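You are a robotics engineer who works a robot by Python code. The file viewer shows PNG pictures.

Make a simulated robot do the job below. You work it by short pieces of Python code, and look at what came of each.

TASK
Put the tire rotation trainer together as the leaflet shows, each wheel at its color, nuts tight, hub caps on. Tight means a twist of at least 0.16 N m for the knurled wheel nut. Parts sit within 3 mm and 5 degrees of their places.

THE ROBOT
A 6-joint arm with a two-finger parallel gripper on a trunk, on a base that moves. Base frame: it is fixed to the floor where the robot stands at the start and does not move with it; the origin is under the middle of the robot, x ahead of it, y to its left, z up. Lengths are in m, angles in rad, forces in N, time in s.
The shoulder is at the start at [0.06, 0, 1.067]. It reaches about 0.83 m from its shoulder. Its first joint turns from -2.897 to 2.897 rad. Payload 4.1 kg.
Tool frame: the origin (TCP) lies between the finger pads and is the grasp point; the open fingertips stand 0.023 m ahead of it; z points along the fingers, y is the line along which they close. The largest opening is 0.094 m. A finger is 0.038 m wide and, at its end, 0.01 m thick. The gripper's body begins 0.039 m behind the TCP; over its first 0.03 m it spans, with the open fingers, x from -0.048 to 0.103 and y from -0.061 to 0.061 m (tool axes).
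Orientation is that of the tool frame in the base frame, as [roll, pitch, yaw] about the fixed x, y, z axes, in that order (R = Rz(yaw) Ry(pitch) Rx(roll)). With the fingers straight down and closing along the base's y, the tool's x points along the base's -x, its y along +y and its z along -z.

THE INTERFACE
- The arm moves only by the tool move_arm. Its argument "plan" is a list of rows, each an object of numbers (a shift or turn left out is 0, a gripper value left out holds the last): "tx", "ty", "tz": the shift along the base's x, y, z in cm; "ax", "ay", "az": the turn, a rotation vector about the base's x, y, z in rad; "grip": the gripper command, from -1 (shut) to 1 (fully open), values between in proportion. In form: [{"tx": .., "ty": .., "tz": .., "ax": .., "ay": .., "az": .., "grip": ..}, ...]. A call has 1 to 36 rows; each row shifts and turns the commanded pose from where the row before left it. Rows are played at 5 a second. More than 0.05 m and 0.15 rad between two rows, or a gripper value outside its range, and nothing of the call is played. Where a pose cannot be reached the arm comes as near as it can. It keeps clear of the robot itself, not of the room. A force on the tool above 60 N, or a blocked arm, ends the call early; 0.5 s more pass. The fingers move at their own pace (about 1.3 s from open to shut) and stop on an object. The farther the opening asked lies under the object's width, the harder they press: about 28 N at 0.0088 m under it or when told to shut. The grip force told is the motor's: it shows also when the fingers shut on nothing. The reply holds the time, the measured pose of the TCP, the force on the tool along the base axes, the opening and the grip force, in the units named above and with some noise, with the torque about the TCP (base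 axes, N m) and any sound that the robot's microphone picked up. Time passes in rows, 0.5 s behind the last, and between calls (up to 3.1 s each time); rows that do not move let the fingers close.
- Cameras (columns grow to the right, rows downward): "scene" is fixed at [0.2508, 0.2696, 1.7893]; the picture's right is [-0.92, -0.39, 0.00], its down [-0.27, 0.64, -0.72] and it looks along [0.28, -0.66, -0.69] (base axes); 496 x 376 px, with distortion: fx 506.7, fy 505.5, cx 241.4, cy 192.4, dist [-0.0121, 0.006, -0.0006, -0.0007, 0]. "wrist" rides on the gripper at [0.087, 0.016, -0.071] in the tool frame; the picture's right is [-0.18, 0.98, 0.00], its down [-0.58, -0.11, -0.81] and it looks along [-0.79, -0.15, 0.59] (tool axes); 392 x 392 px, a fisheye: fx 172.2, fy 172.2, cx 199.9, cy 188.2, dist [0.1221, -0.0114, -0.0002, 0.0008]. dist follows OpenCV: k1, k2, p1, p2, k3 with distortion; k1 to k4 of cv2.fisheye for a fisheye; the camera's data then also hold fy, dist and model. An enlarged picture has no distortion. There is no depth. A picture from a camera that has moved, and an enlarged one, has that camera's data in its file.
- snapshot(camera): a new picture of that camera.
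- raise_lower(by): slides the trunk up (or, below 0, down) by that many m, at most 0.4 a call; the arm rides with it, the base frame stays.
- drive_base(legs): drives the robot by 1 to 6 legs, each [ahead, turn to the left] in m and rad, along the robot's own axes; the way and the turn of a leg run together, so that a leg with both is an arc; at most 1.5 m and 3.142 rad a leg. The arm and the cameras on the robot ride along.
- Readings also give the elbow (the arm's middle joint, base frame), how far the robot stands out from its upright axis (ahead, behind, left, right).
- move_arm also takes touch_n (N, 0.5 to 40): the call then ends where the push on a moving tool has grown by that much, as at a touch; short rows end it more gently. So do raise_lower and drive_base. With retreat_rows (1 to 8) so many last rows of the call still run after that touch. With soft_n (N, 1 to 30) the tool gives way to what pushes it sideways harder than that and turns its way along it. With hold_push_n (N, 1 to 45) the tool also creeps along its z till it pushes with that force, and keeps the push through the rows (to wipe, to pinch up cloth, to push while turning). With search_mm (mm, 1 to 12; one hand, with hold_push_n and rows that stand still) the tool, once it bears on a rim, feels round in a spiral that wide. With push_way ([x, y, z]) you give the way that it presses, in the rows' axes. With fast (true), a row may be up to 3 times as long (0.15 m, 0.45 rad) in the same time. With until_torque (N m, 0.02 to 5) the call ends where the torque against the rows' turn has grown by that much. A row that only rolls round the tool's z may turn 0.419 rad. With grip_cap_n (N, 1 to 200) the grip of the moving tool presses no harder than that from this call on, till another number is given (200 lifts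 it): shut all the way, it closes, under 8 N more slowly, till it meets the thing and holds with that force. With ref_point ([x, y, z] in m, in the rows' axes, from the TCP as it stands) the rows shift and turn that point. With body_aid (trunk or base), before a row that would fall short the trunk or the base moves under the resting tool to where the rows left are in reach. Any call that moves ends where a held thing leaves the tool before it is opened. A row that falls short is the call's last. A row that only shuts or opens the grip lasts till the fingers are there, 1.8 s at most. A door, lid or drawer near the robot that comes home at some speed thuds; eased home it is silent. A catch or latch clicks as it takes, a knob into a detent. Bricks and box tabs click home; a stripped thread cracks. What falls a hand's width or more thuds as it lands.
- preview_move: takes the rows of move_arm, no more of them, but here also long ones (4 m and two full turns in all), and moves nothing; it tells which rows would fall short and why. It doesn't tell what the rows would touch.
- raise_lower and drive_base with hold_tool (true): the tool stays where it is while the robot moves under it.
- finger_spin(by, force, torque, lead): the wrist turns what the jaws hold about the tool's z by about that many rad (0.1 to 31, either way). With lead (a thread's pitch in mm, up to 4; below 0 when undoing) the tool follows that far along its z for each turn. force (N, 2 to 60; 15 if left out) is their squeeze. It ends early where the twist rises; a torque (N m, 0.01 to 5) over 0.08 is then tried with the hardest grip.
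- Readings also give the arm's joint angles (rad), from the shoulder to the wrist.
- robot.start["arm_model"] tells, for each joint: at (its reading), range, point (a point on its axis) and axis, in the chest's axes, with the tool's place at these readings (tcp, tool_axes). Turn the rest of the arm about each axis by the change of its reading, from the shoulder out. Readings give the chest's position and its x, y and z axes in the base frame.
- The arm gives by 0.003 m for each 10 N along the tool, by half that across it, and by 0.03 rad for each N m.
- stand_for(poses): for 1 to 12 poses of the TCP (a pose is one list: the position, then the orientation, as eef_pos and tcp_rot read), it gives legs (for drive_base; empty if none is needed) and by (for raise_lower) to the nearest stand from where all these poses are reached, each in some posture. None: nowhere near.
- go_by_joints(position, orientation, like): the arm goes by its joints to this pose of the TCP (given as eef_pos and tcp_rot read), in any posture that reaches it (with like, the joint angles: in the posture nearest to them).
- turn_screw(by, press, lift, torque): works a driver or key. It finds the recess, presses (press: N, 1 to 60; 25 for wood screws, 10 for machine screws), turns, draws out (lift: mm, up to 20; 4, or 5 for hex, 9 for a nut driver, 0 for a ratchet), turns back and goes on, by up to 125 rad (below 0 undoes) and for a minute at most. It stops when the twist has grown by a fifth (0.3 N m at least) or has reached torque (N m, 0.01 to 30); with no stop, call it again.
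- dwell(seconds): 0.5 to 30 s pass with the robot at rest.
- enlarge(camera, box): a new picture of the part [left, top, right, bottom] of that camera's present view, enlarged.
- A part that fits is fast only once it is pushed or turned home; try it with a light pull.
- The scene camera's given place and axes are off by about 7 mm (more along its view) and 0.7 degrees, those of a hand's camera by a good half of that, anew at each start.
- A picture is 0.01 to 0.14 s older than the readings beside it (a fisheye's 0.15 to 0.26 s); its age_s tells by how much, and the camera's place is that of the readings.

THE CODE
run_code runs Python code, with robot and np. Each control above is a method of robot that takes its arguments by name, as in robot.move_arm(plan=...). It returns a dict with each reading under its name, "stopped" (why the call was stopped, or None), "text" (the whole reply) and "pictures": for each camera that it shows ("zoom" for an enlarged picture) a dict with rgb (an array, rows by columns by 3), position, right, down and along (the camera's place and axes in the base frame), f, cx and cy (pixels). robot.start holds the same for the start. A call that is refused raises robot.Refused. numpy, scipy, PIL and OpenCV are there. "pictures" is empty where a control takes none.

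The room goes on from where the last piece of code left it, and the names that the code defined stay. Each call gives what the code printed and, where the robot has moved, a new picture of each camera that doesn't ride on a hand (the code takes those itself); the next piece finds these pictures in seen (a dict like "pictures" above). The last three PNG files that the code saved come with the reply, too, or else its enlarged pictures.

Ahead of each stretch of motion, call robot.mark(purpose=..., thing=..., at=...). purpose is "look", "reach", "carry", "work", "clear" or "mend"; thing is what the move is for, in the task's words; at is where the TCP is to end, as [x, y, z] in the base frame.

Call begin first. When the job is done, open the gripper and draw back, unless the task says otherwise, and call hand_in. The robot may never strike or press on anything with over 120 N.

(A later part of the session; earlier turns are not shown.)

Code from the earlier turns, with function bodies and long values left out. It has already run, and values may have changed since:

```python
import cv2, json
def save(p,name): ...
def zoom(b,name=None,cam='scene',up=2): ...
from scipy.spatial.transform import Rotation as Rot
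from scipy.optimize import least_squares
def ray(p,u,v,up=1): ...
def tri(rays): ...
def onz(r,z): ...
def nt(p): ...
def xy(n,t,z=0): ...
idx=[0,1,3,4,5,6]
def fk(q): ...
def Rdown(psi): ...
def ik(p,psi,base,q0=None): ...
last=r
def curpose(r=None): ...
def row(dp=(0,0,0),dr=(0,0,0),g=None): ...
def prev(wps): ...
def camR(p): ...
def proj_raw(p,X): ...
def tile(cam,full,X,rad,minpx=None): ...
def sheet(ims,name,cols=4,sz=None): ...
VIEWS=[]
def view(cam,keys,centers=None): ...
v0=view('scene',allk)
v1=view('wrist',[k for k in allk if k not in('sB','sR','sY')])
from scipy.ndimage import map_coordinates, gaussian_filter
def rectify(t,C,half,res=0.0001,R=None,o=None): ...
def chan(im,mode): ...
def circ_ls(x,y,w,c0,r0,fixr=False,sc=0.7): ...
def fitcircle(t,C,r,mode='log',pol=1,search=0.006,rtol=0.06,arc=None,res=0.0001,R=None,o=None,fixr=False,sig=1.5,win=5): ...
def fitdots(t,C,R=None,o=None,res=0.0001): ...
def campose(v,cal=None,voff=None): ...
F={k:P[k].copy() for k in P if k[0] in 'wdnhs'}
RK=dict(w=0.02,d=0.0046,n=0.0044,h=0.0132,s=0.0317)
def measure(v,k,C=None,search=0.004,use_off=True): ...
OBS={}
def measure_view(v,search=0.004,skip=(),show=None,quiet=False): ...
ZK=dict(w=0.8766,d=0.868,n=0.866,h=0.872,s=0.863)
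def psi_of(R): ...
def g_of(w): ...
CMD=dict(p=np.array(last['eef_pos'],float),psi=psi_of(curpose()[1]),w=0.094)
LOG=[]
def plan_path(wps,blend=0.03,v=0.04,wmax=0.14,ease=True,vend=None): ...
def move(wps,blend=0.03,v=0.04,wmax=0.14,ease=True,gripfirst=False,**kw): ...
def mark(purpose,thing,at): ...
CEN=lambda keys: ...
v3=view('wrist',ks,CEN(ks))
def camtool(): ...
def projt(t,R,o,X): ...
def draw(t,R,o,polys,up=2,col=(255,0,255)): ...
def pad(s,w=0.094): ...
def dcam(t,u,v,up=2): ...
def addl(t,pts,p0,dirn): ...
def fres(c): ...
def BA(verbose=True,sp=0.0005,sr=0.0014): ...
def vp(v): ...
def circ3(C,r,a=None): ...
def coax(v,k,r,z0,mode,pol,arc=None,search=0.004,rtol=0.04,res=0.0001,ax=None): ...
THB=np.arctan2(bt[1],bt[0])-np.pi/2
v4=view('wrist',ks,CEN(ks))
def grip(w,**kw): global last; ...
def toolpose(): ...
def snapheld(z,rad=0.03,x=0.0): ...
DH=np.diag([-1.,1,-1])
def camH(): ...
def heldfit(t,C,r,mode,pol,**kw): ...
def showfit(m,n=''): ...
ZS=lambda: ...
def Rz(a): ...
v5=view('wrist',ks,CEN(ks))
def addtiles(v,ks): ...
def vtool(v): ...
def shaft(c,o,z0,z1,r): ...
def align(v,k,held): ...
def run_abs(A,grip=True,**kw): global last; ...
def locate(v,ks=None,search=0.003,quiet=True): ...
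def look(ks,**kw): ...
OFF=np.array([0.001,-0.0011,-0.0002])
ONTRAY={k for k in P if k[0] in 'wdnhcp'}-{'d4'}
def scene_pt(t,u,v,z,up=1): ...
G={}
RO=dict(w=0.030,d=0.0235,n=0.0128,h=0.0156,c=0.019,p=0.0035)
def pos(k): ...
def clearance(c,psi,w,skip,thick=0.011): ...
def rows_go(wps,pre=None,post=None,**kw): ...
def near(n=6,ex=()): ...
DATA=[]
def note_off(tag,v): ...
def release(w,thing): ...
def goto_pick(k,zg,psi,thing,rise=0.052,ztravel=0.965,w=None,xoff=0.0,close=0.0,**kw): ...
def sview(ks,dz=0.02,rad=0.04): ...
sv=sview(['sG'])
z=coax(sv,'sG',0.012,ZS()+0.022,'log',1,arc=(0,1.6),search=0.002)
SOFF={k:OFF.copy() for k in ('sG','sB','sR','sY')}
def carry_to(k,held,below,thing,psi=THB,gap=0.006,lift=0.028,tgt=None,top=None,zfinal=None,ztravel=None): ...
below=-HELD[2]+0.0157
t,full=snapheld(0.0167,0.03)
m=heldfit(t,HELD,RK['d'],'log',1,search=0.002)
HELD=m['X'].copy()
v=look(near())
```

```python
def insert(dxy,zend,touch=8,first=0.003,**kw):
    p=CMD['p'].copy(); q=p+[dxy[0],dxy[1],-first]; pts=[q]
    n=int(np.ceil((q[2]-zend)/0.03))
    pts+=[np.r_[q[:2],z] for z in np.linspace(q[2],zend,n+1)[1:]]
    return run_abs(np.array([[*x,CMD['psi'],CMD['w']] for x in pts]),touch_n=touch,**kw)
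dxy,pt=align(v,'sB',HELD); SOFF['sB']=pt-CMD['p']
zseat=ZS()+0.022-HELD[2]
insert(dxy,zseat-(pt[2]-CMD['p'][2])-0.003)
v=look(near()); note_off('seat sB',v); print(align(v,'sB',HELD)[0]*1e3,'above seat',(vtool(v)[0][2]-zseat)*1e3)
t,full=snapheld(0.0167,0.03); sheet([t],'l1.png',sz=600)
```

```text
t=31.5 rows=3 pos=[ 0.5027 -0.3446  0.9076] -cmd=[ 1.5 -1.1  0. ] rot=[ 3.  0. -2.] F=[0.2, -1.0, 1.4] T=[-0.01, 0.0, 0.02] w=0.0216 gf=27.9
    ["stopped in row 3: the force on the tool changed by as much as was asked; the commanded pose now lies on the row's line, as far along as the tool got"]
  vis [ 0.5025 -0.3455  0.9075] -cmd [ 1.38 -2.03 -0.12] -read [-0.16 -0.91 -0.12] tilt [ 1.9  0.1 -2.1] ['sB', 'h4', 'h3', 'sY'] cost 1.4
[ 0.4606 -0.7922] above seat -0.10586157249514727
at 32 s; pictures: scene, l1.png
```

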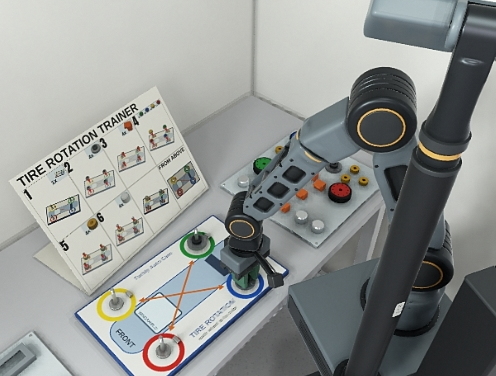

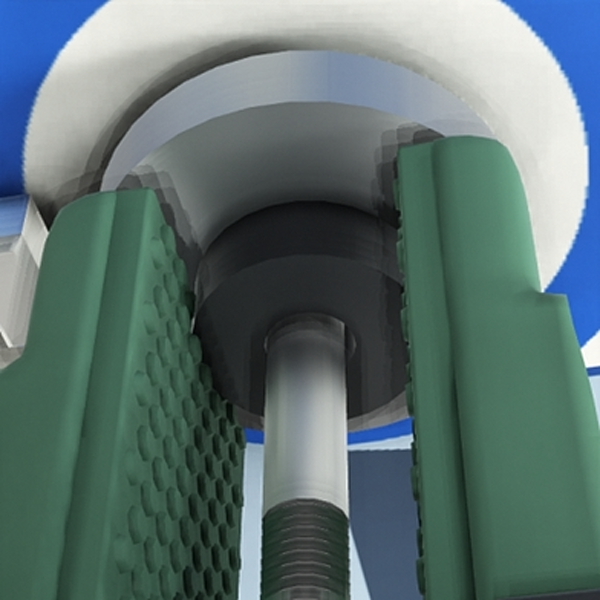

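```python
OFF=np.array([0.001,-0.0012,0.0004])
def pick_disc(k):
    goto_pick(k,ZK['d']+0.0165,THB,'brake disc'); ONTRAY.discard(k)
    v=look(near()); note_off('pick '+k,v)
    t,full=snapheld(0.0167,0.03)
    pt,Rt=vtool(v); zh=ZK['d']-pt[2]
    m=heldfit(t,[0,0,zh],RK['d'],'log',1,search=0.003); showfit(m)
    print('expected',DH@Rt.T@(F[k]-pt)*1e3)
    assert 0.020<last['grip_width']<0.025 and m['inl']>0.6
    return m['X'].copy(),t
def hover_disc(s,held):
    below=-held[2]+0.0157
    carry_to(s,held,below,'brake disc',zfinal=ZS()+0.0063+below)
    v=look(near()); note_off('hover '+s,v)
    t,full=snapheld(0.0167,0.03)
    m=heldfit(t,held,RK['d'],'log',1,search=0.002); showfit(m)
    print(align(v,s,m['X'])[0]*1e3)
    return v,m['X'].copy(),t
release(0.042,'brake disc')
HELD,t1=pick_disc('d2')
SOFF['sR']=np.array([0.0014,-0.0018,0.0004])
v,HELD,t=hover_disc('sR',HELD)
sheet([t1,t,v['tiles']['sR']],'l1.png',sz=500)
```

```text
t=32.3 grip pos=[0.5016, -0.3448, 0.9054] F=[0.4, -0.5, 0.8] T=[0.0, -0.02, 0.0] w=0.0425 gf=0.0 stop=None []
t=37.0 rows=18 pos=[ 0.4297 -0.806   0.8888] -cmd=[-1.   0.  -0.3] rot=[ 3.  0. -2.] F=[-1.1, 0.2, 0.5] T=[-0.03, -0.02, -0.02] w=0.0228 gf=27.9
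13 n3 none
  vis [ 0.4295 -0.8061  0.8897] -cmd [-1.23 -0.03  0.57] -read [-0.18 -0.07  0.9 ] tilt [ 1.1  2.1 -2.9] ['n2', 'h1'] cost 5.0
 X [  2.76  -0.15 -16.67] r 4.56 by radius [  1.31   0.12 -15.27] inl 1.0
expected [  2.5416  -0.295  -16.6607]
t=41.9 rows=22 pos=[ 0.5825 -0.1272  0.9621] -cmd=[0.6 1.3 0.6] rot=[ 2.  0. -1.] F=[-0.1, 0.6, -0.8] T=[-0.03, -0.01, 0.0] w=0.0228 gf=28.1
  vis [ 0.5842 -0.1285  0.9628] -cmd [ 2.27 -0.05  1.32] -read [ 1.68 -1.32  0.72] tilt [ 1.  -0.2 -1.1] ['sR', 'sB'] cost 4.9
 X [  2.85  -0.17 -16.67] r 4.56 by radius [  1.4    0.11 -15.27] inl 0.85
[-0.9519 -1.7182]
at 42 s; pictures: scene, l1.png
```

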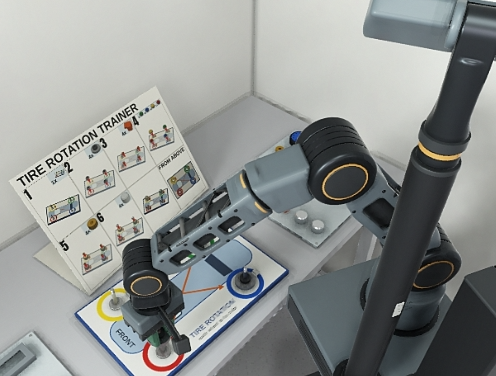

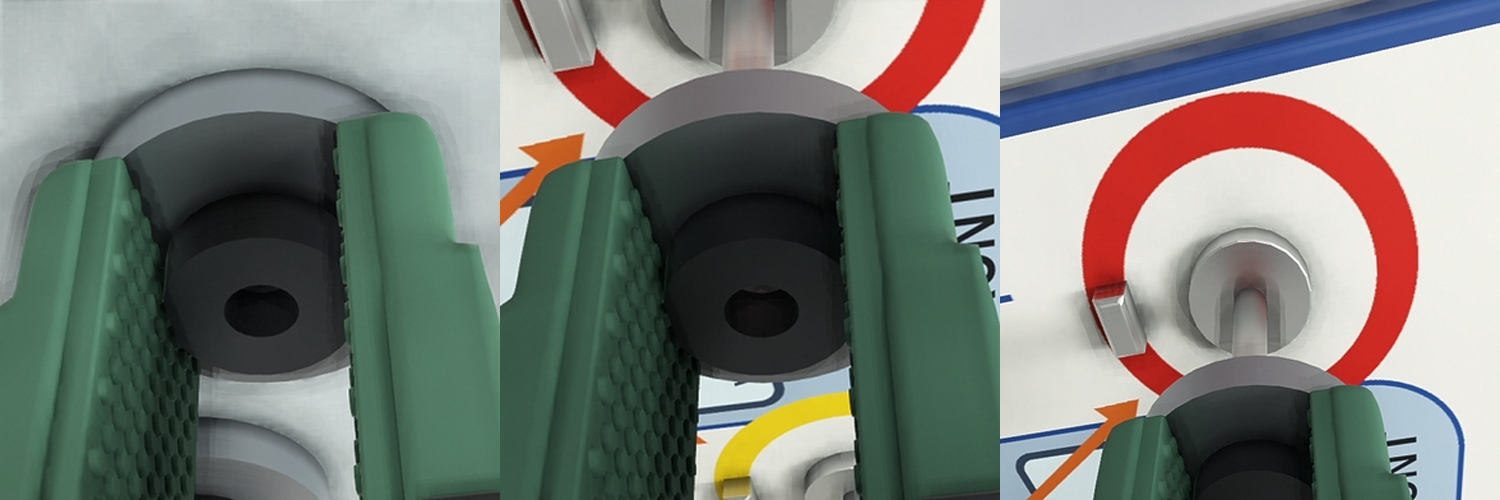

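```python
for key in [k for k in OBS if k[0] in (6,7,10)]: OBS.pop(key)
BA(sp=0.0007)
for d_ in DATA:
    vv=VIEWS[d_['vid']]
    if not any(i==vv['id'] for i,_ in OBS): continue
    pt,Rt=vtool(vv); d_['off']=pt-d_['cmd']; d_['tilt']=Rot.from_matrix(Rt@Rdown(d_['psi']).T).as_rotvec()
    rad=(d_['cmd']-[0.185,-0.405,0])[:2]; L=np.linalg.norm(rad); rad/=L
    print(d_['tag'],(d_['off']*1e3).round(2),'rad,tan',round(d_['off'][:2]@rad*1e3,2),round(d_['off'][:2]@[-rad[1],rad[0]]*1e3,2),(d_['tilt']*1e3).round(1),'vis-read',((pt-vv['read']['eef_pos'])*1e3).round(1))
m=heldfit(t,HELD,RK['d'],'log',1,search=0.002); showfit(m)
print(align(v,'sR',m['X'])[0]*1e3)
```

```text
wrist [ 3.2  -0.57  0.9  -0.01 -0.96  1.28] sd [0.9  1.04 0.87 0.38 0.54 0.85]
scene [-4.02 -2.47 -4.24  4.19  2.9  10.09] sd [0.71 0.94 0.86 1.18 0.98 1.43]
z {'d': 0.8732, 'h': 0.87686, 'n': 0.87141, 's': 0.86737, 'w': 0.87941} [0.89 0.88 0.9  0.88 0.89] r {'d': 4.48, 'h': 12.96, 'n': 4.34, 's': 31.13, 'w': 19.51} xy sd [0.66 0.75]
 view 8 [-0.78 -0.03  0.45  0.74 -0.09 -0.22]
 view 9 [-0.27 -0.21  0.38 -0.59 -0.81  0.3 ]
 view 11 [-0.97  0.53  0.18  0.15  0.34  0.06]
 view 12 [ 0.83 -0.94 -0.42  0.14 -0.13  0.19]
 view 13 [ 0.02  0.21  0.3  -0.47  0.11 -0.06]
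 view 14 [-0.43 -0.17  0.86 -0.    0.05  0.93]
rms 0.03 [((4, 'h1'), 0.09), ((3, 'd4'), 0.08), ((0, 'd1'), 0.08), ((0, 'h1'), 0.07), ((4, 'd1'), 0.07)]
pick d3 [ 1.43 -1.67  1.35] rad,tan 2.19 -0.16 [ 1.6  0.6 -2.9] vis-read [ 0.7 -0.7 -0. ]
seat sB [ 0.9  -2.5  -0.12] rad,tan 0.41 -2.62 [ 2.2  0.1 -2.5] vis-read [-0.6 -1.4 -0.1]
pick d2 [0.08 0.31 0.42] rad,tan -0.22 0.23 [ 1.3  1.7 -3. ] vis-read [1.1 0.3 0.8]
hover sR [ 0.91 -0.73  1.23] rad,tan 0.33 -1.12 [ 1.1  0.6 -1.8] vis-read [ 0.3 -2.   0.6]
 X [  2.8   -0.25 -16.67] r 4.56 by radius [  1.12   0.06 -15.05] inl 0.8416666666666667
[-1.2175 -1.6182]
at 42 s; pictures: none, as the robot has not moved
```

```python
def seat(s,v,held,top_h,gain=0.9,**kw):
    """top_h: height over the board of the held feature when seated"""
    dxy,pt=align(v,s,held); SOFF[s]=pt-CMD['p']
    zseat=ZS()+top_h-held[2]
    insert(dxy*gain,zseat-(pt[2]-CMD['p'][2])-0.003,**kw)
    v=look(near()); note_off('seat '+s,v); left=(vtool(v)[0][2]-zseat)*1e3
    print('  off axis',align(v,s,held)[0]*1e3,'above seat',left)
    return v,left
HELD=m['X'].copy()
v,left=seat('sR',v,HELD,0.022)
t,full=snapheld(0.0167,0.03); sheet([t],'l1.png',sz=600)
```

```text
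t=43.7 rows=3 pos=[ 0.5823 -0.1306  0.9424] -cmd=[ 1.5 -0.7  0. ] rot=[2. 0. 0.] F=[1.1, -0.1, -1.2] T=[0.02, -0.01, 0.01] w=0.0228 gf=28.2
    ["stopped in row 2: the force on the tool changed by as much as was asked; the commanded pose now lies on the row's line, as far along as the tool got"]
  vis [ 0.5817 -0.1309  0.9423] -cmd [ 0.88 -1.01 -0.1 ] -read [-0.61 -0.34 -0.1 ] tilt [ 1.7  1.6 -2.1] ['sR', 'sB'] cost 5.3
  off axis [-0.0694  0.1087] above seat 36.26081303433726
at 44 s; pictures: scene, l1.png
```

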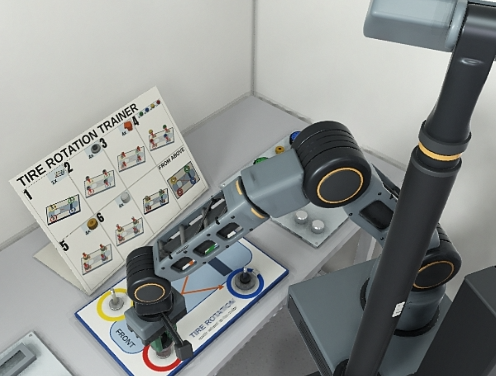

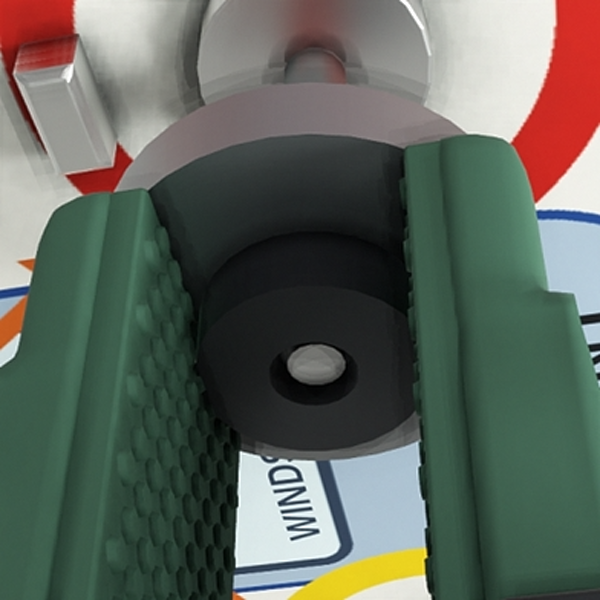

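```python
def diag_disc(v,s,held):
    t,full=snapheld(-held[2],0.012,x=-held[0]); t2,_=snapheld(-held[2],0.03)
    m=heldfit(t,held,RK['d'],'log',1,search=0.002); showfit(m,'hole')
    pt,Rt=vtool(v); tip=DH@Rt.T@(F[s]+[0,0,.0565]-pt); print('stud in hand',tip*1e3)
    m2=heldfit(t,tip,0.003,'log',-1,search=0.002,arc=(0,1.3),rtol=0.1); showfit(m2,'tip')
    m3=heldfit(t2,held-[0,0,0.0078],0.0229,'log',1,search=0.003,arc=(np.pi,0.7),rtol=0.0,fixr=True); showfit(m3,'flange')
    m4=heldfit(t2,held,0.012,'log',1,search=0.003,arc=(0,0.7),rtol=0.0,fixr=True); showfit(m4,'hub far')
    sheet([np.clip(t['rgb']*2.0,0,255).astype(np.uint8),m['vis'],m2['vis'],m3['vis']],'l1.png',cols=4,sz=480)
diag_disc(v,'sR',HELD)
m3=heldfit(t1,HELD-[0,0,0.0078],0.0229,'log',1,search=0.003,arc=(np.pi,0.7),rtol=0.0,fixr=True); showfit(m3,'flange at pick')
```

```text
hole X [  2.79  -0.23 -16.67] r 4.6 by radius [  0.44   0.21 -14.4 ] inl 0.6916666666666667
stud in hand [  2.701   -0.1776 -18.4219]
tip X [  3.22  -0.08 -18.42] r 2.99 by radius [  3.52  -0.13 -18.71] inl 1.0
flange X [  2.53  -0.22 -24.47] r 22.9 by radius [  2.53  -0.22 -24.47] inl 0.77
hub far X [  2.9   -0.27 -16.67] r 12.0 by radius [  2.9   -0.27 -16.67] inl 0.89
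flange at pick X [  2.48  -0.22 -24.47] r 22.9 by radius [  2.48  -0.22 -24.47] inl 0.77
at 44 s; pictures: l1.png
```

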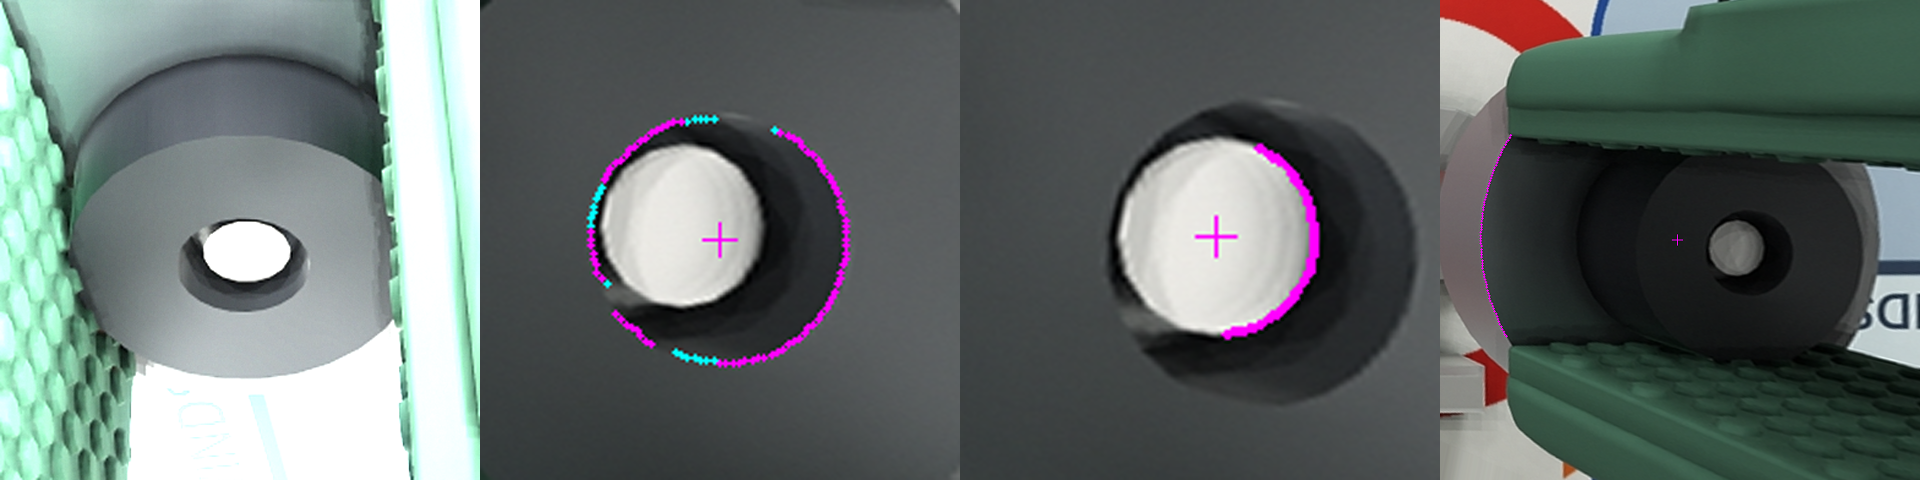

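```python
v,left=seat('sR',v,HELD,0.022,gain=0,first=0.003)
t,full=snapheld(0.0167,0.03); sheet([t],'l1.png',sz=600)
```

```text
t=46.3 rows=3 pos=[ 0.5827 -0.1308  0.9053] -cmd=[ 1.9 -0.9  0. ] rot=[2. 0. 0.] F=[0.0, -1.5, 3.3] T=[-0.03, 0.0, 0.0] w=0.0228 gf=28.5
    ["stopped in row 3: the force on the tool changed by as much as was asked; the commanded pose now lies on the row's line, as far along as the tool got"]
  vis [ 0.5823 -0.1308  0.9052] -cmd [ 1.53 -0.89 -0.14] -read [-0.35 -0.02 -0.14] tilt [ 2.5  1.3 -1.6] ['sR', 'sB'] cost 1.6
  off axis [-0.7282 -0.0263] above seat -0.878963096322738
at 46 s; pictures: scene, l1.png
```

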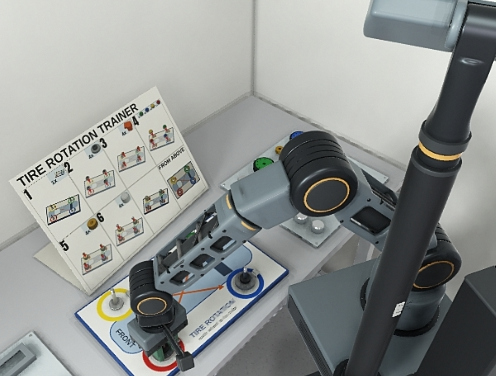

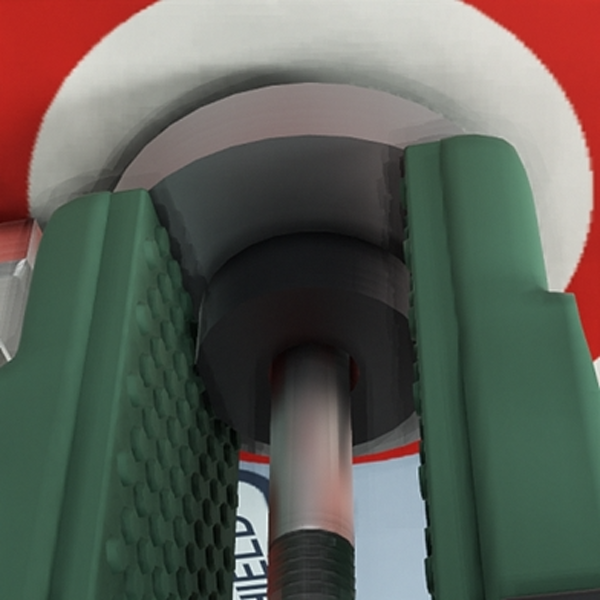

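```python
OFF=np.array([0.0002,0.0,0.0004])
release(0.042,'brake disc')
HELD,t1=pick_disc('d1')
SOFF['sY']=np.array([0.0009,-0.0007,0.0008])
v,HELD,t=hover_disc('sY',HELD)
sheet([t1,t,v['tiles']['sY']],'l1.png',sz=500)
```

```text
t=47.1 grip pos=[0.5826, -0.1308, 0.9052] F=[0.7, 2.1, 2.8] T=[-0.06, -0.01, -0.03] w=0.0413 gf=0.1 stop=None []
t=53.4 rows=25 pos=[ 0.4844 -0.8496  0.8892] -cmd=[ 2.8  0.1 -0.1] rot=[ 1. -0.  0.] F=[0.3, 0.5, -0.1] T=[-0.01, -0.01, 0.0] w=0.0226 gf=28.1
  vis [ 0.4849 -0.8501  0.8893] -cmd [ 3.33 -0.36  0.04] -read [ 0.53 -0.48  0.14] tilt [ 1.3  2.1 -2.2] ['wY', 'wG'] cost 2.3
 X [ -2.62  -0.19 -16.14] r 4.55 by radius [ -4.06   0.1  -14.67] inl 0.8916666666666667
expected [ -3.01    -0.7936 -16.1506]
t=58.2 rows=22 pos=[ 0.7311 -0.1866  0.9588] -cmd=[-0.3  1.2 -2.1] rot=[2. 0. 0.] F=[0.0, -0.7, -0.7] T=[0.02, 0.01, 0.0] w=0.0226 gf=28.0
  vis [ 0.7306 -0.1878  0.96  ] -cmd [-0.8  -0.04 -0.9 ] -read [-0.52 -1.2   1.21] tilt [-0.6  2.6 -1.8] ['sY', 'sG'] cost 8.6
 X [ -2.62  -0.19 -16.14] r 4.54 by radius [ -3.88   0.07 -14.85] inl 0.8166666666666667
[ 1.7354 -0.6608]
at 58 s; pictures: scene, l1.png
```

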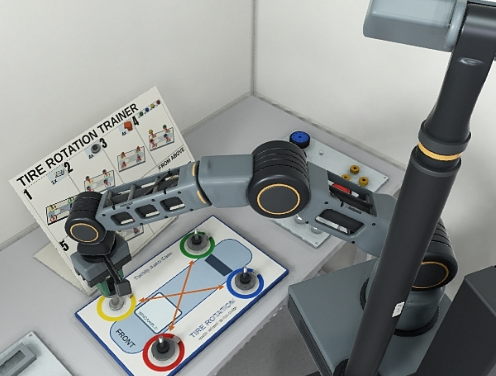

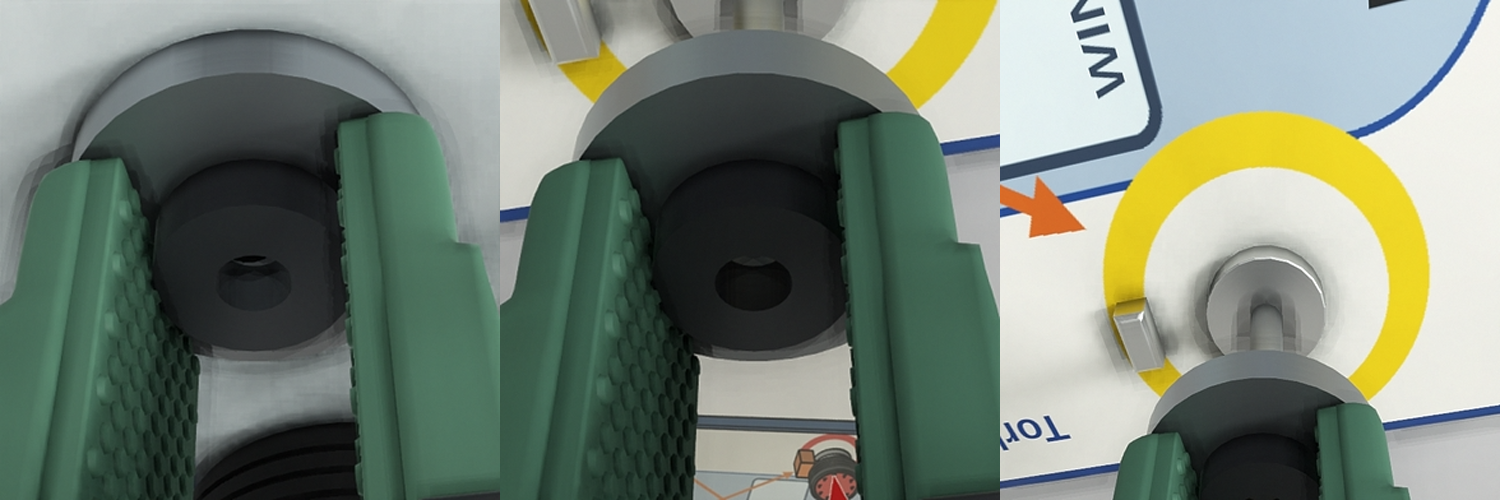

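```python
BA(sp=0.0007)
m=heldfit(t,HELD,RK['d'],'log',1,search=0.002); showfit(m); HELD=m['X'].copy()
print(align(v,'sY',HELD)[0]*1e3)
v,left=seat('sY',v,HELD,0.022,touch=10)
t,full=snapheld(0.0167,0.03); sheet([t],'l1.png',sz=600)
```

```text
wrist [ 3.41 -0.37  0.71 -0.01 -0.92  1.17] sd [0.87 0.74 0.66 0.37 0.54 0.85]
scene [-4.29 -2.43 -4.15  3.89  2.62  9.19] sd [0.67 0.72 0.65 0.93 0.94 1.18]
z {'d': 0.87306, 'h': 0.87673, 'n': 0.87126, 's': 0.86723, 'w': 0.87928} [0.87 0.86 0.88 0.86 0.87] r {'d': 4.48, 'h': 12.97, 'n': 4.34, 's': 31.16, 'w': 19.52} xy sd [0.6  0.67]
 view 13 [ 0.06  0.16 -0.08 -0.38  0.06 -0.2 ]
 view 14 [-0.3  -0.31  0.41  0.29  0.44  0.9 ]
 view 15 [ 0.31 -0.35  2.37 -0.01 -1.31 -0.14]
 view 16 [ 1.13 -0.91  0.45  0.57 -0.03  0.61]
 view 17 [-0.26  0.71  0.22 -0.91 -0.52 -0.68]
 view 18 [-1.94  1.61  0.66 -1.69  0.58  1.  ]
rms 0.029 [((4, 'h1'), 0.09), ((3, 'd4'), 0.08), ((4, 'd1'), 0.07), ((4, 'd4'), 0.07), ((0, 'h1'), 0.07)]
 X [ -2.62  -0.16 -16.14] r 4.55 by radius [ -3.9    0.09 -14.84] inl 0.8166666666666667
[ 1.8128 -0.6822]
t=60.9 rows=3 pos=[ 0.7335 -0.1895  0.9037] -cmd=[ 0.5 -1.1  0.4] rot=[2. 0. 0.] F=[-2.1, 3.0, 2.2] T=[0.03, 0.05, -0.05] w=0.0226 gf=27.8
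  vis [ 0.7332 -0.189   0.9068] -cmd [ 0.16 -0.6   3.55] -read [-0.34  0.52  3.11] tilt [ 3.9  3.2 -2.2] ['sY', 'sG'] cost 8.0
  off axis [-0.4305  0.7376] above seat 1.4319096980881518
at 61 s; pictures: scene, l1.png
```

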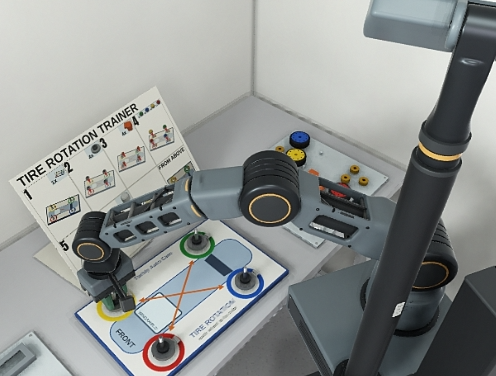

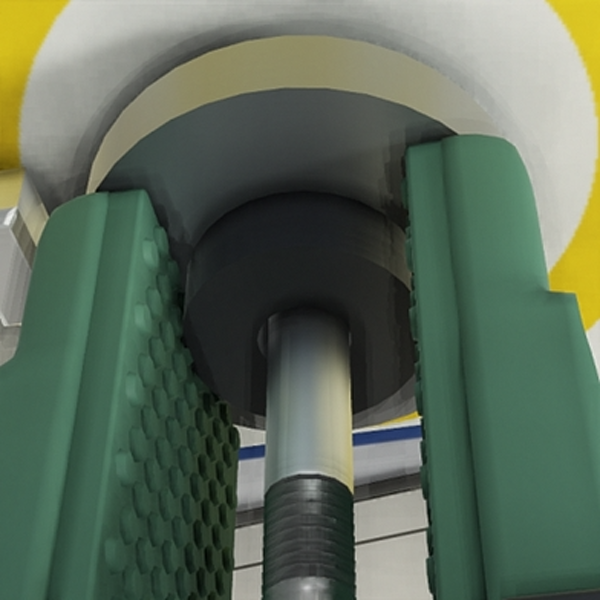

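```python
def rect2(t,R,o,C,ang,half,res=0.0001):
    n=int(half/res); g=np.arange(-n,n+1)*res; X,Y=np.meshgrid(g,-g); Rr=Rz(ang)
    Pw=np.array(C)+X[...,None]*Rr[:,0]+Y[...,None]*Rr[:,1]; Xc=(Pw-o)@R
    u=(t['cx']+t['f']*Xc[...,0]/Xc[...,2]).astype(np.float32); v=(t['cy']+t['f']*Xc[...,1]/Xc[...,2]).astype(np.float32)
    return cv2.remap(t['rgb'],u,v,cv2.INTER_CUBIC,borderMode=cv2.BORDER_CONSTANT),n
def gridded(im,n,step=50):
    im=im.copy()
    for i in range(n%step,2*n+1,step):
        for j in range(n%step,2*n+1,step): cv2.circle(im,(i,j),1,(0,0,255) if (i!=n and j!=n) else (255,0,255),-1)
    return im
bt=F['sR']-F['sB']+F['sY']-F['sG']; THB2=np.arctan2(bt[1],bt[0])-np.pi/2; print(THB,THB2)
ZTR=ZK['d']-0.0157
ims=[]
for vv in (v0,v3,v4):
    R,o=vp(vv)
    for k in ['c4','c3','c2','c1']:
        im,n=rect2(vv['tiles'][k],R,o,[*G[k][:2],ZTR+0.02],THB2,0.024); ims.append(gridded(im,n))
sheet(ims,'l1.png',cols=4)
ims=[]
for vv,k in ((v0,'sG'),(v1,'sG'),(v5,'sG'),(v0,'sB'),(VIEWS[10],'sB'),(v0,'sR'),(VIEWS[14],'sR'),(VIEWS[18],'sY')):
    R,o=vp(vv); im,n=rect2(vv['tiles'][k],R,o,F[k]+Rz(THB2)@[0,-0.035,0.008],THB2,0.016,0.0001/1.5); ims.append(gridded(im,n,75))
sheet(ims,'l2.png',cols=4)
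```

```text
-0.3660577997044696 -0.3643692970795558
at 61 s; pictures: l1.png, l2.png
```

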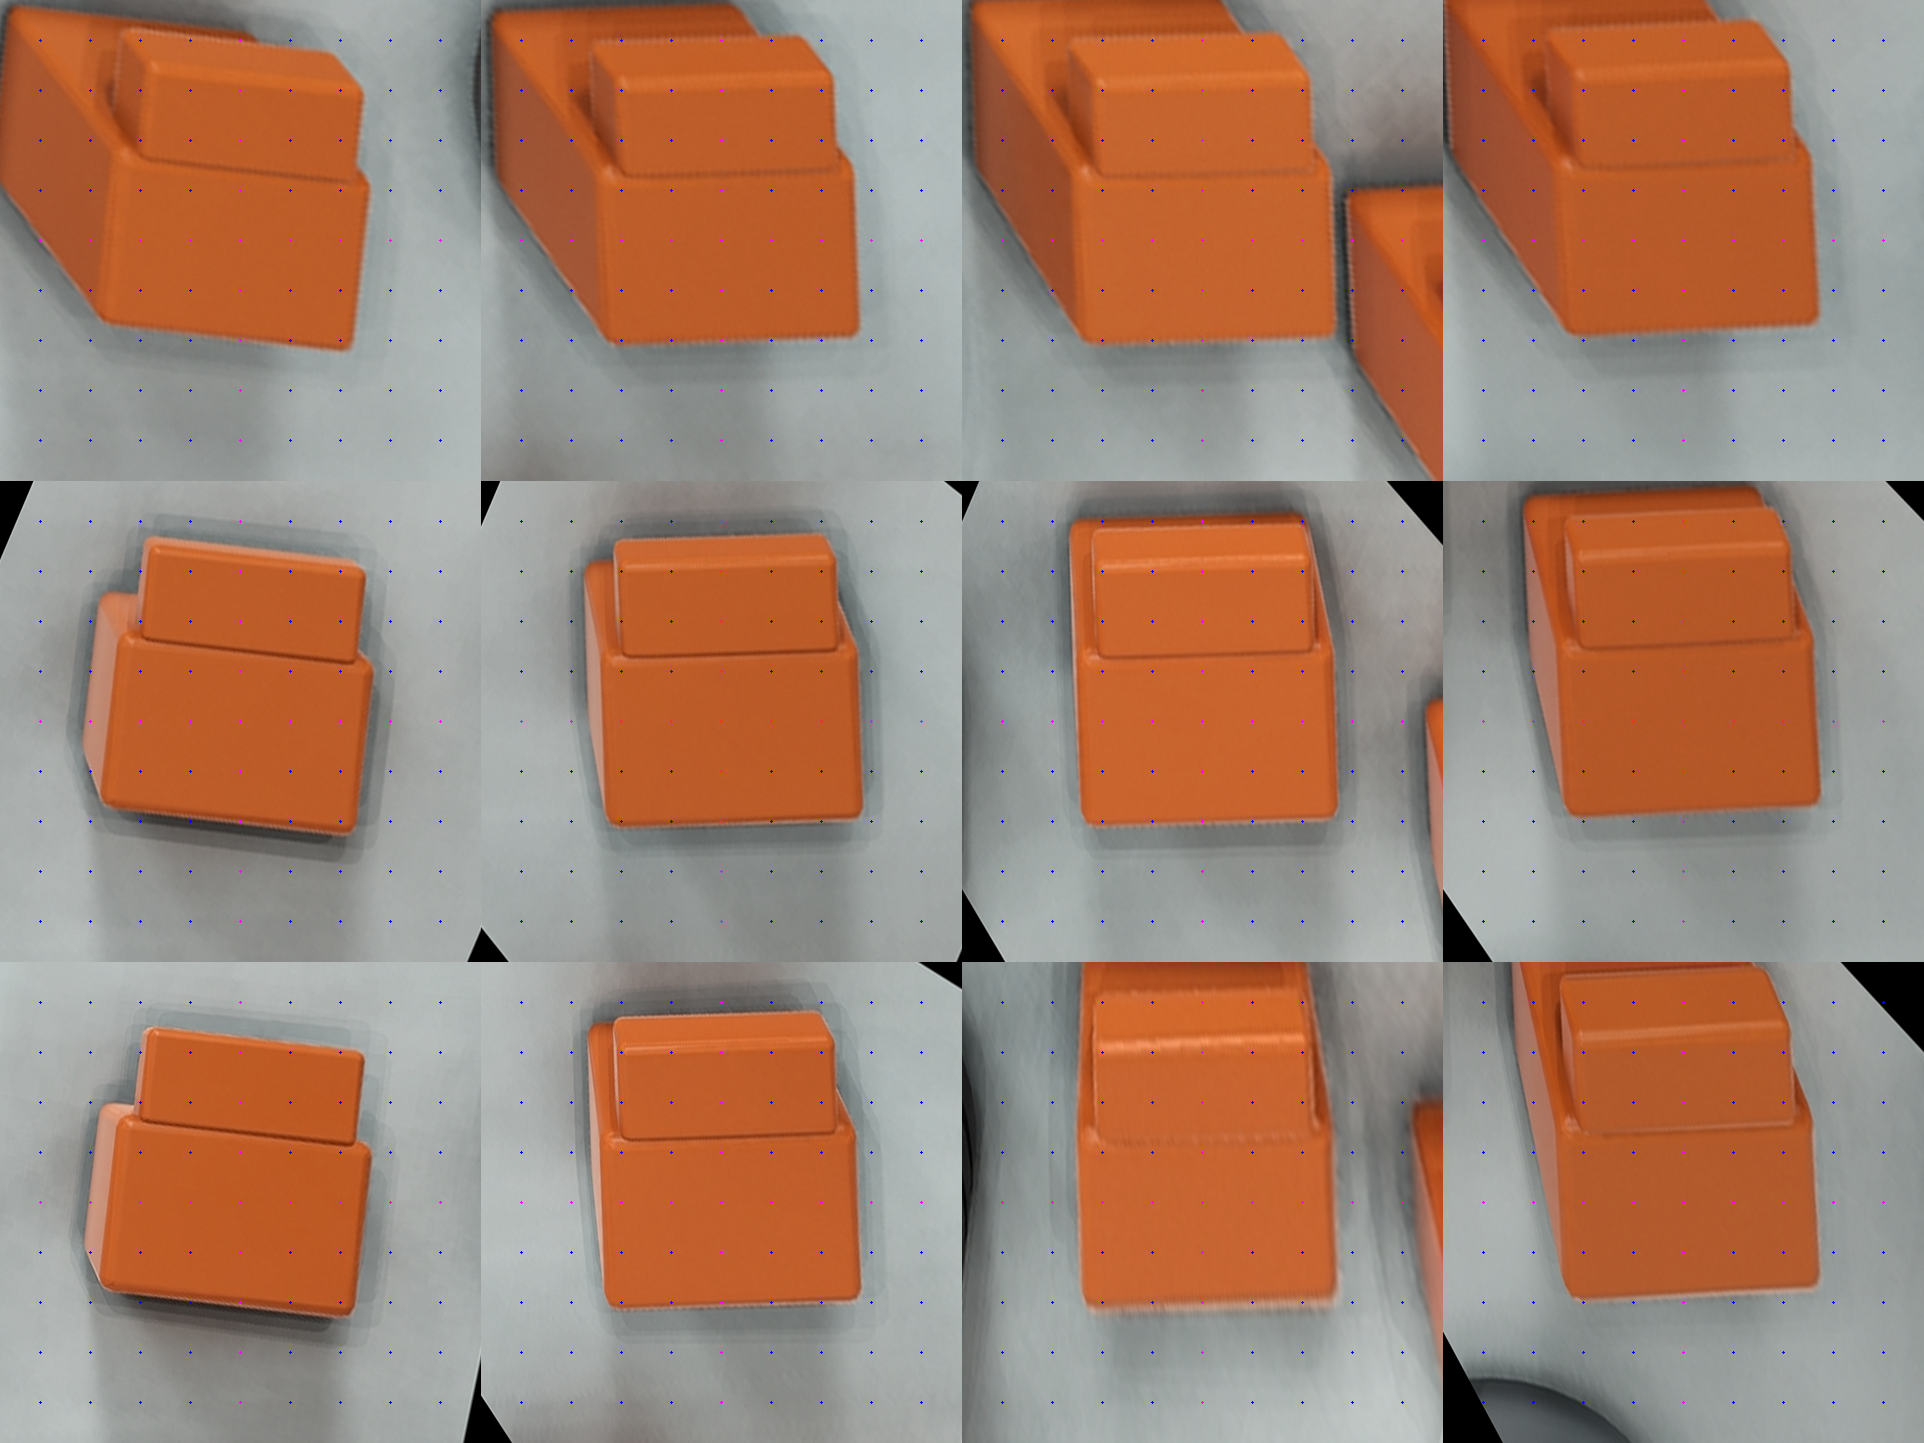

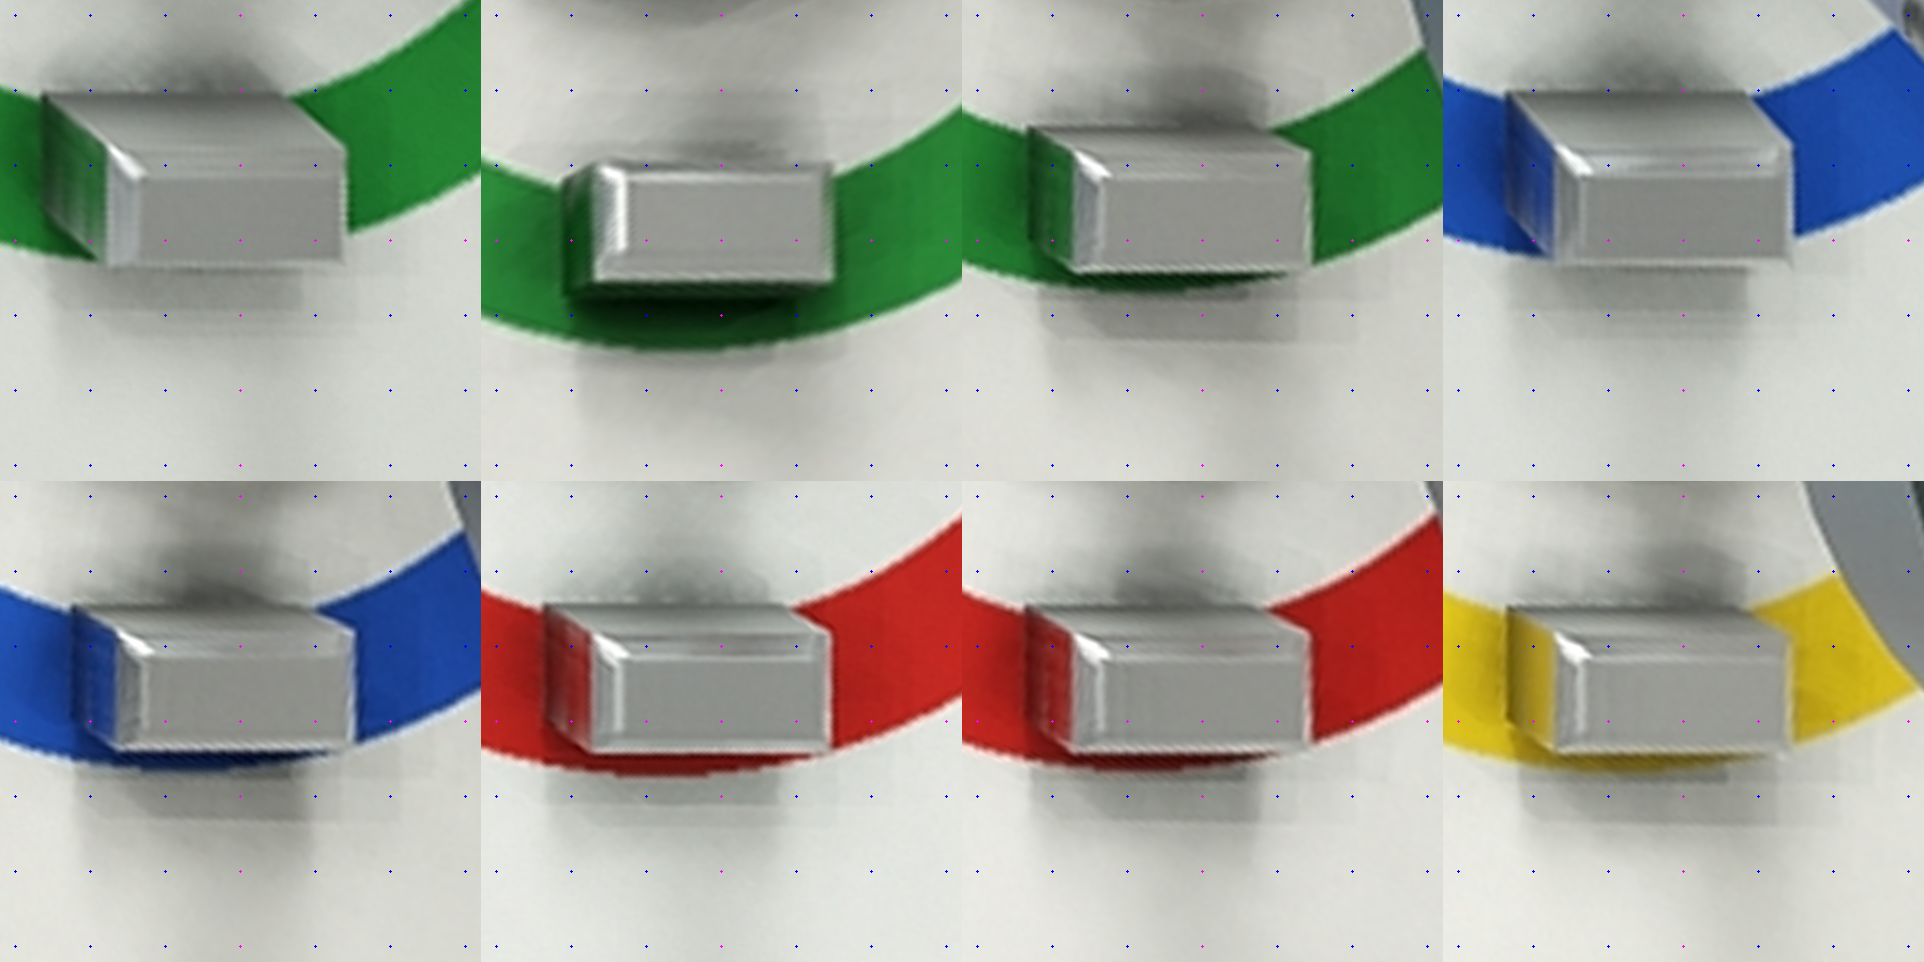

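```python
from scipy.spatial import ConvexHull
def orange_contour(t):
    f=t['rgb'].astype(np.float32); s=gaussian_filter((f[...,0]-f[...,2])/(f.sum(2)/3+30),0.6); a=gaussian_filter(f[...,0]-f[...,1],0.6)
    mask=((s>0.45)&(a>25)&(f[...,1]>0.28*f[...,0])&(f[...,1]<0.72*f[...,0])).astype(np.uint8)
    mask=cv2.morphologyEx(mask,cv2.MORPH_CLOSE,np.ones((3,3),np.uint8))
    cs,_=cv2.findContours(mask,cv2.RETR_EXTERNAL,cv2.CHAIN_APPROX_NONE); out=[]
    ms=gaussian_filter(mask.astype(float),2); gy,gx=np.gradient(ms); H,W=mask.shape
    for c in cs:
        if len(c)<60: continue
        c=c[::2,0].astype(float); c=c[(c[:,0]>7)&(c[:,0]<W-8)&(c[:,1]>7)&(c[:,1]<H-8)]
        if not len(c): continue
        n=-np.c_[map_coordinates(gx,c.T[::-1],order=1),map_coordinates(gy,c.T[::-1],order=1)]; n/=np.linalg.norm(n,axis=1)[:,None]+1e-9
        d=np.arange(-4,5.01,.25); xs=c[:,0,None]+n[:,0,None]*d; ys=c[:,1,None]+n[:,1,None]*d
        pr=map_coordinates(a,[ys,xs],order=1); hi_=pr[:,:6].mean(1); lo_=pr[:,-6:].mean(1)
        w=np.clip((pr-lo_[:,None])/(hi_-lo_+1e-6)[:,None],0,1); off=d[0]+(w.sum(1)-0.5)*.25
        green=(lo_<-12)
        ok=(hi_-lo_>20)&~green
        out.append((c+n*off[:,None])[ok])
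    uv=np.concatenate(out)
    d=np.c_[(uv[:,0]-t['cx'])/t['f'],(uv[:,1]-t['cy'])/t['f'],np.ones(len(uv))]
    return uv,d/np.linalg.norm(d,axis=1)[:,None]
def boxc(x0,x1,y0,y1,z0,z1): return np.array([[x,y,z] for x in(x0,x1) for y in(y0,y1) for z in(z0,z1)])
def cal_boxes(D):
    Lx,Ly,H,lx,ly,lt,rho=D   # origin: centre of the body's top; +y toward the lip
    return [boxc(-Lx/2+rho,Lx/2-rho,-Ly/2+rho,Ly/2-rho,-H+rho,-rho),boxc(-lx/2+rho,lx/2-rho,Ly/2-rho,Ly/2+ly-rho,-lt+rho,-rho)]
def sil_dist(dw,o,boxes,rho):
    c=np.concatenate(boxes).mean(0); z=c-o; z/=np.linalg.norm(z); x=np.cross(z,[0.3,0.8,0.1]); x/=np.linalg.norm(x); B=np.c_[x,np.cross(z,x),z]
    q=dw@B; q=q[:,:2]/q[:,2:]; best=None
    for b in boxes:
        V=(b-o)@B; p2=V[:,:2]/V[:,2:]; h=ConvexHull(p2).vertices; a=p2[h]; e=p2[np.roll(h,-1)]-a; za=V[h,2]; zb=V[np.roll(h,-1),2]
        rel=q[:,None]-a[None]; s=np.clip((rel*e).sum(2)/(e*e).sum(1),0,1); dist=np.linalg.norm(rel-s[...,None]*e,axis=2)*(za+(zb-za)*s)
        inside=(e[:,0]*rel[...,1]-e[:,1]*rel[...,0]>0).all(1); sd=np.where(inside,-1,1)*dist.min(1)-rho
        best=sd if best is None else np.minimum(best,sd)
    return best
def place(D,c,R3): return [b@R3.T+c for b in cal_boxes(D)]
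CD=np.array([.025,.017,.020,.0215,.009,.006,.001])
CP={k:np.r_[G[k][:2]+(Rz(THB2)@[0.0008,-0.0015,0])[:2],THB2+np.radians(a)] for k,a in zip(['c1','c2','c3','c4'],[2.3,1.5,1.5,-6.5])}
ZC=ZTR+0.020
sets=[]
for vv in (v0,v1,v3,v4):
    R,o=vp(vv)
    for k in CP:
        if vv is v4 and k=='c2': continue
        uv,d=orange_contour(vv['tiles'][k]); dw=d@R.T
        e=sil_dist(dw,o,place(CD,np.r_[CP[k][:2],ZC],Rz(CP[k][2])),CD[6]); ok=np.abs(e)<0.0018
        sets.append((k,dw[ok],o,vv,uv[ok]))
ks=list(CP)
def res(x):
    return np.concatenate([sil_dist(dw,o,place(x[:7],np.r_[x[8+3*ks.index(k):][:2],x[7]],Rz(x[10+3*ks.index(k)])),x[6]) for k,dw,o,_,_ in sets])
s=least_squares(res,np.r_[CD,ZC,np.ravel([CP[k] for k in ks])],loss='cauchy',f_scale=0.00012,x_scale=1e-3)
CD=s.x[:7].copy(); ZC=s.x[7]
for i,k in enumerate(ks): CP[k]=s.x[8+3*i:11+3*i].copy(); G[k]=np.r_[CP[k][:2],ZC]; print(k,CP[k],np.degrees(CP[k][2]-THB2))
print((CD*1e3).round(2),'top',ZC,'bottom',ZC-CD[2],'ZTR',ZTR,'med',np.median(np.abs(s.fun))*1e3)
```

```text
c1 [ 0.4733 -0.745  -0.3172] 2.7010597004161534
c2 [ 0.4441 -0.7132 -0.3353] 1.6676795658693178
c3 [ 0.4777 -0.6636 -0.3316] 1.8780570709909434
c4 [ 0.504  -0.6022 -0.4815] -6.709618072854924
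[25.73 17.76 20.23 22.06  9.1   5.75  1.3 ] top 0.8775582678451946 bottom 0.8573269239807533 ZTR 0.8573565390123332 med 0.038863075410791856
at 61 s; pictures: none, as the robot has not moved
```

```python
BASE=(0.1433,-0.362,-0.8045,1.0667)
def jac(q):
    Rb=Rz(BASE[2]); a,R=fk(q); J=[]
    for j in range(6):
        dq=np.zeros(6);dq[j]=1e-5; a2,R2=fk(q+dq); J.append(np.r_[Rb@(a2-a),Rb@Rot.from_matrix(R2@R.T).as_rotvec()]/1e-5)
    return np.array(J).T
def offtable():
  for d_ in DATA:
    vv=VIEWS[d_['vid']]
    if not any(i==vv['id'] for i,_ in OBS): continue
    pt,Rt=vtool(vv); d_['off']=pt-d_['cmd']; d_['tilt']=Rot.from_matrix(Rt@Rdown(d_['psi']).T).as_rotvec()
    q=np.array(d_['q'])[idx]; dq=np.linalg.solve(jac(q),np.r_[d_['off'],d_['tilt']])
    print(d_['tag'].ljust(9),(d_['off']*1e3).round(1),(d_['tilt']*1e3).round(1),'dq',(dq*1e3).round(1),'read-cmd',((vv['read']['eef_pos']-d_['cmd'])*1e3).round(1))
offtable()
def shape_pts(k):
    if k[0]=='c':
        Lx,Ly,H,lx,ly,lt,rho=CD; pts=[]
        for (a,b,c,d) in [(-Lx/2,Lx/2,-Ly/2,Ly/2),(-lx/2,lx/2,Ly/2,Ly/2+ly)]:
            for s in np.linspace(0,1,20): pts+=[(a+(b-a)*s,c),(a+(b-a)*s,d),(a,c+(d-c)*s),(b,c+(d-c)*s)]
        return np.c_[pts,np.zeros(len(pts))]@Rz(CP[k][2]).T+np.r_[CP[k][:2],0]
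    return circ3(np.r_[pos(k)[:2],0],RO[k[0]])
def clearance(c,psi,w,skip,thick=0.010,among=None):
    out=[]
    for k in (ONTRAY if among is None else among):
        if k==skip: continue
        q=(shape_pts(k)-np.r_[c[:2],0])@Rz(psi)
        dx=np.abs(q[:,0])-0.019; dy=np.abs(np.abs(q[:,1])-(w/2+thick/2))-thick/2
        sd=np.where((dx<0)&(dy<0),np.maximum(dx,dy),np.hypot(np.maximum(dx,0),np.maximum(dy,0)))
        out.append((round(float(sd.min())*1e3,1),k))
    return sorted(out)[:3]
print('wheel radius',[coax(vv,k,0.03,ZK['w']-0.010,'gray',1,arc=(a,0.5),search=.004,rtol=0.03) for vv,k,a in ((v1,'wR',1.57),(v1,'wR',-1.57),(v3,'wR',1.57))])
for k,xo,w,ex in [('c4',.0085,.04,()),('c3',.0085,.04,('c4',)),('c1',.011,.034,('c3','c4')),('c2',.0085,.029,('c1','c3','c4'))]:
    psi=CP[k][2]+np.pi/2; c=G[k]-Rz(psi)@[xo,0,0]; print(k,clearance(c,psi,w,k,among=ONTRAY-set(ex)))
R,o=vp(v3); c=F['wR']
sheet([draw(v3['tiles']['wR'],R,o,[circ3(c-[0,0,z],.029) for z in (0.005,0.017)]),draw(v0['tiles']['wR'],*vp(v0),[circ3(c-[0,0,z],.029) for z in (0.005,0.017)])],'l1.png',cols=2)
```

```text
pick d3   [ 1.5 -1.6  1.2] [ 1.7  0.6 -3.2] dq [ 0.7  1.4 -8.9  1.7  9.1  1. ] read-cmd [ 0.7 -0.9  1.4]
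seat sB   [ 1.1 -2.3 -0.2] [ 2.2 -0.  -2.9] dq [ 8.8  2.  -1.9  4.3 -0.5 -9.7] read-cmd [ 1.5 -1.1  0. ]
pick d2   [0.2 0.2 0.3] [ 1.3  1.7 -3.4] dq [-0.8 -0.  -1.  -1.1  3.1  5.1] read-cmd [-1.   0.  -0.3]
hover sR  [ 1.2 -0.4  1.2] [ 1.2  0.5 -2.2] dq [ 2.5 -0.  -4.1  1.6  3.9 -1.2] read-cmd [0.6 1.3 0.6]
seat sR   [ 1.  -0.7 -0. ] [ 2.3  1.2 -2. ] dq [ 3.3  1.2 -1.9  3.4  0.4 -3.5] read-cmd [ 1.5 -0.7  0. ]
seat sR   [ 1.7 -0.5 -0.1] [ 3.1  1.2 -1.7] dq [ 4.1  2.8 -4.6  4.6  1.  -5.6] read-cmd [ 1.9 -0.9  0. ]
pick d1   [ 3.4 -0.5 -0.1] [ 1.3  2.  -2.4] dq [ -5.    7.8 -14.5  -1.2   8.9   8.1] read-cmd [ 2.8  0.1 -0.1]
hover sY  [-0.5  0.3 -0.9] [-0.3  2.4 -1.9] dq [-0.5  1.4  0.1  0.7  0.8  2.2] read-cmd [-0.3  1.2 -2.1]
seat sY   [ 0.2 -0.6  3.5] [ 3.9  3.2 -2.2] dq [ 2.5 -4.9 -2.1  5.5  8.5 -3. ] read-cmd [ 0.5 -1.1  0.4]
wheel radius [(np.float64(0.8716), np.float64(30.59), array([ 1.84, -0.72]), 0.63), (np.float64(0.87581), np.float64(30.53), array([ 0.71, -0.28]), 0.72), (np.float64(0.87311), np.float64(29.9), array([ 1.11, -0.62]), 0.27)]
c4 [(7.4, 'h3'), (20.7, 'c3'), (25.2, 'p3')]
c3 [(12.3, 'c2'), (25.2, 'h2'), (28.3, 'wR')]
c1 [(4.0, 'c2'), (9.1, 'p2'), (21.7, 'wY')]
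c2 [(1.1, 'wR'), (29.3, 'n3'), (50.3, 'p2')]
at 61 s; pictures: l1.png
```

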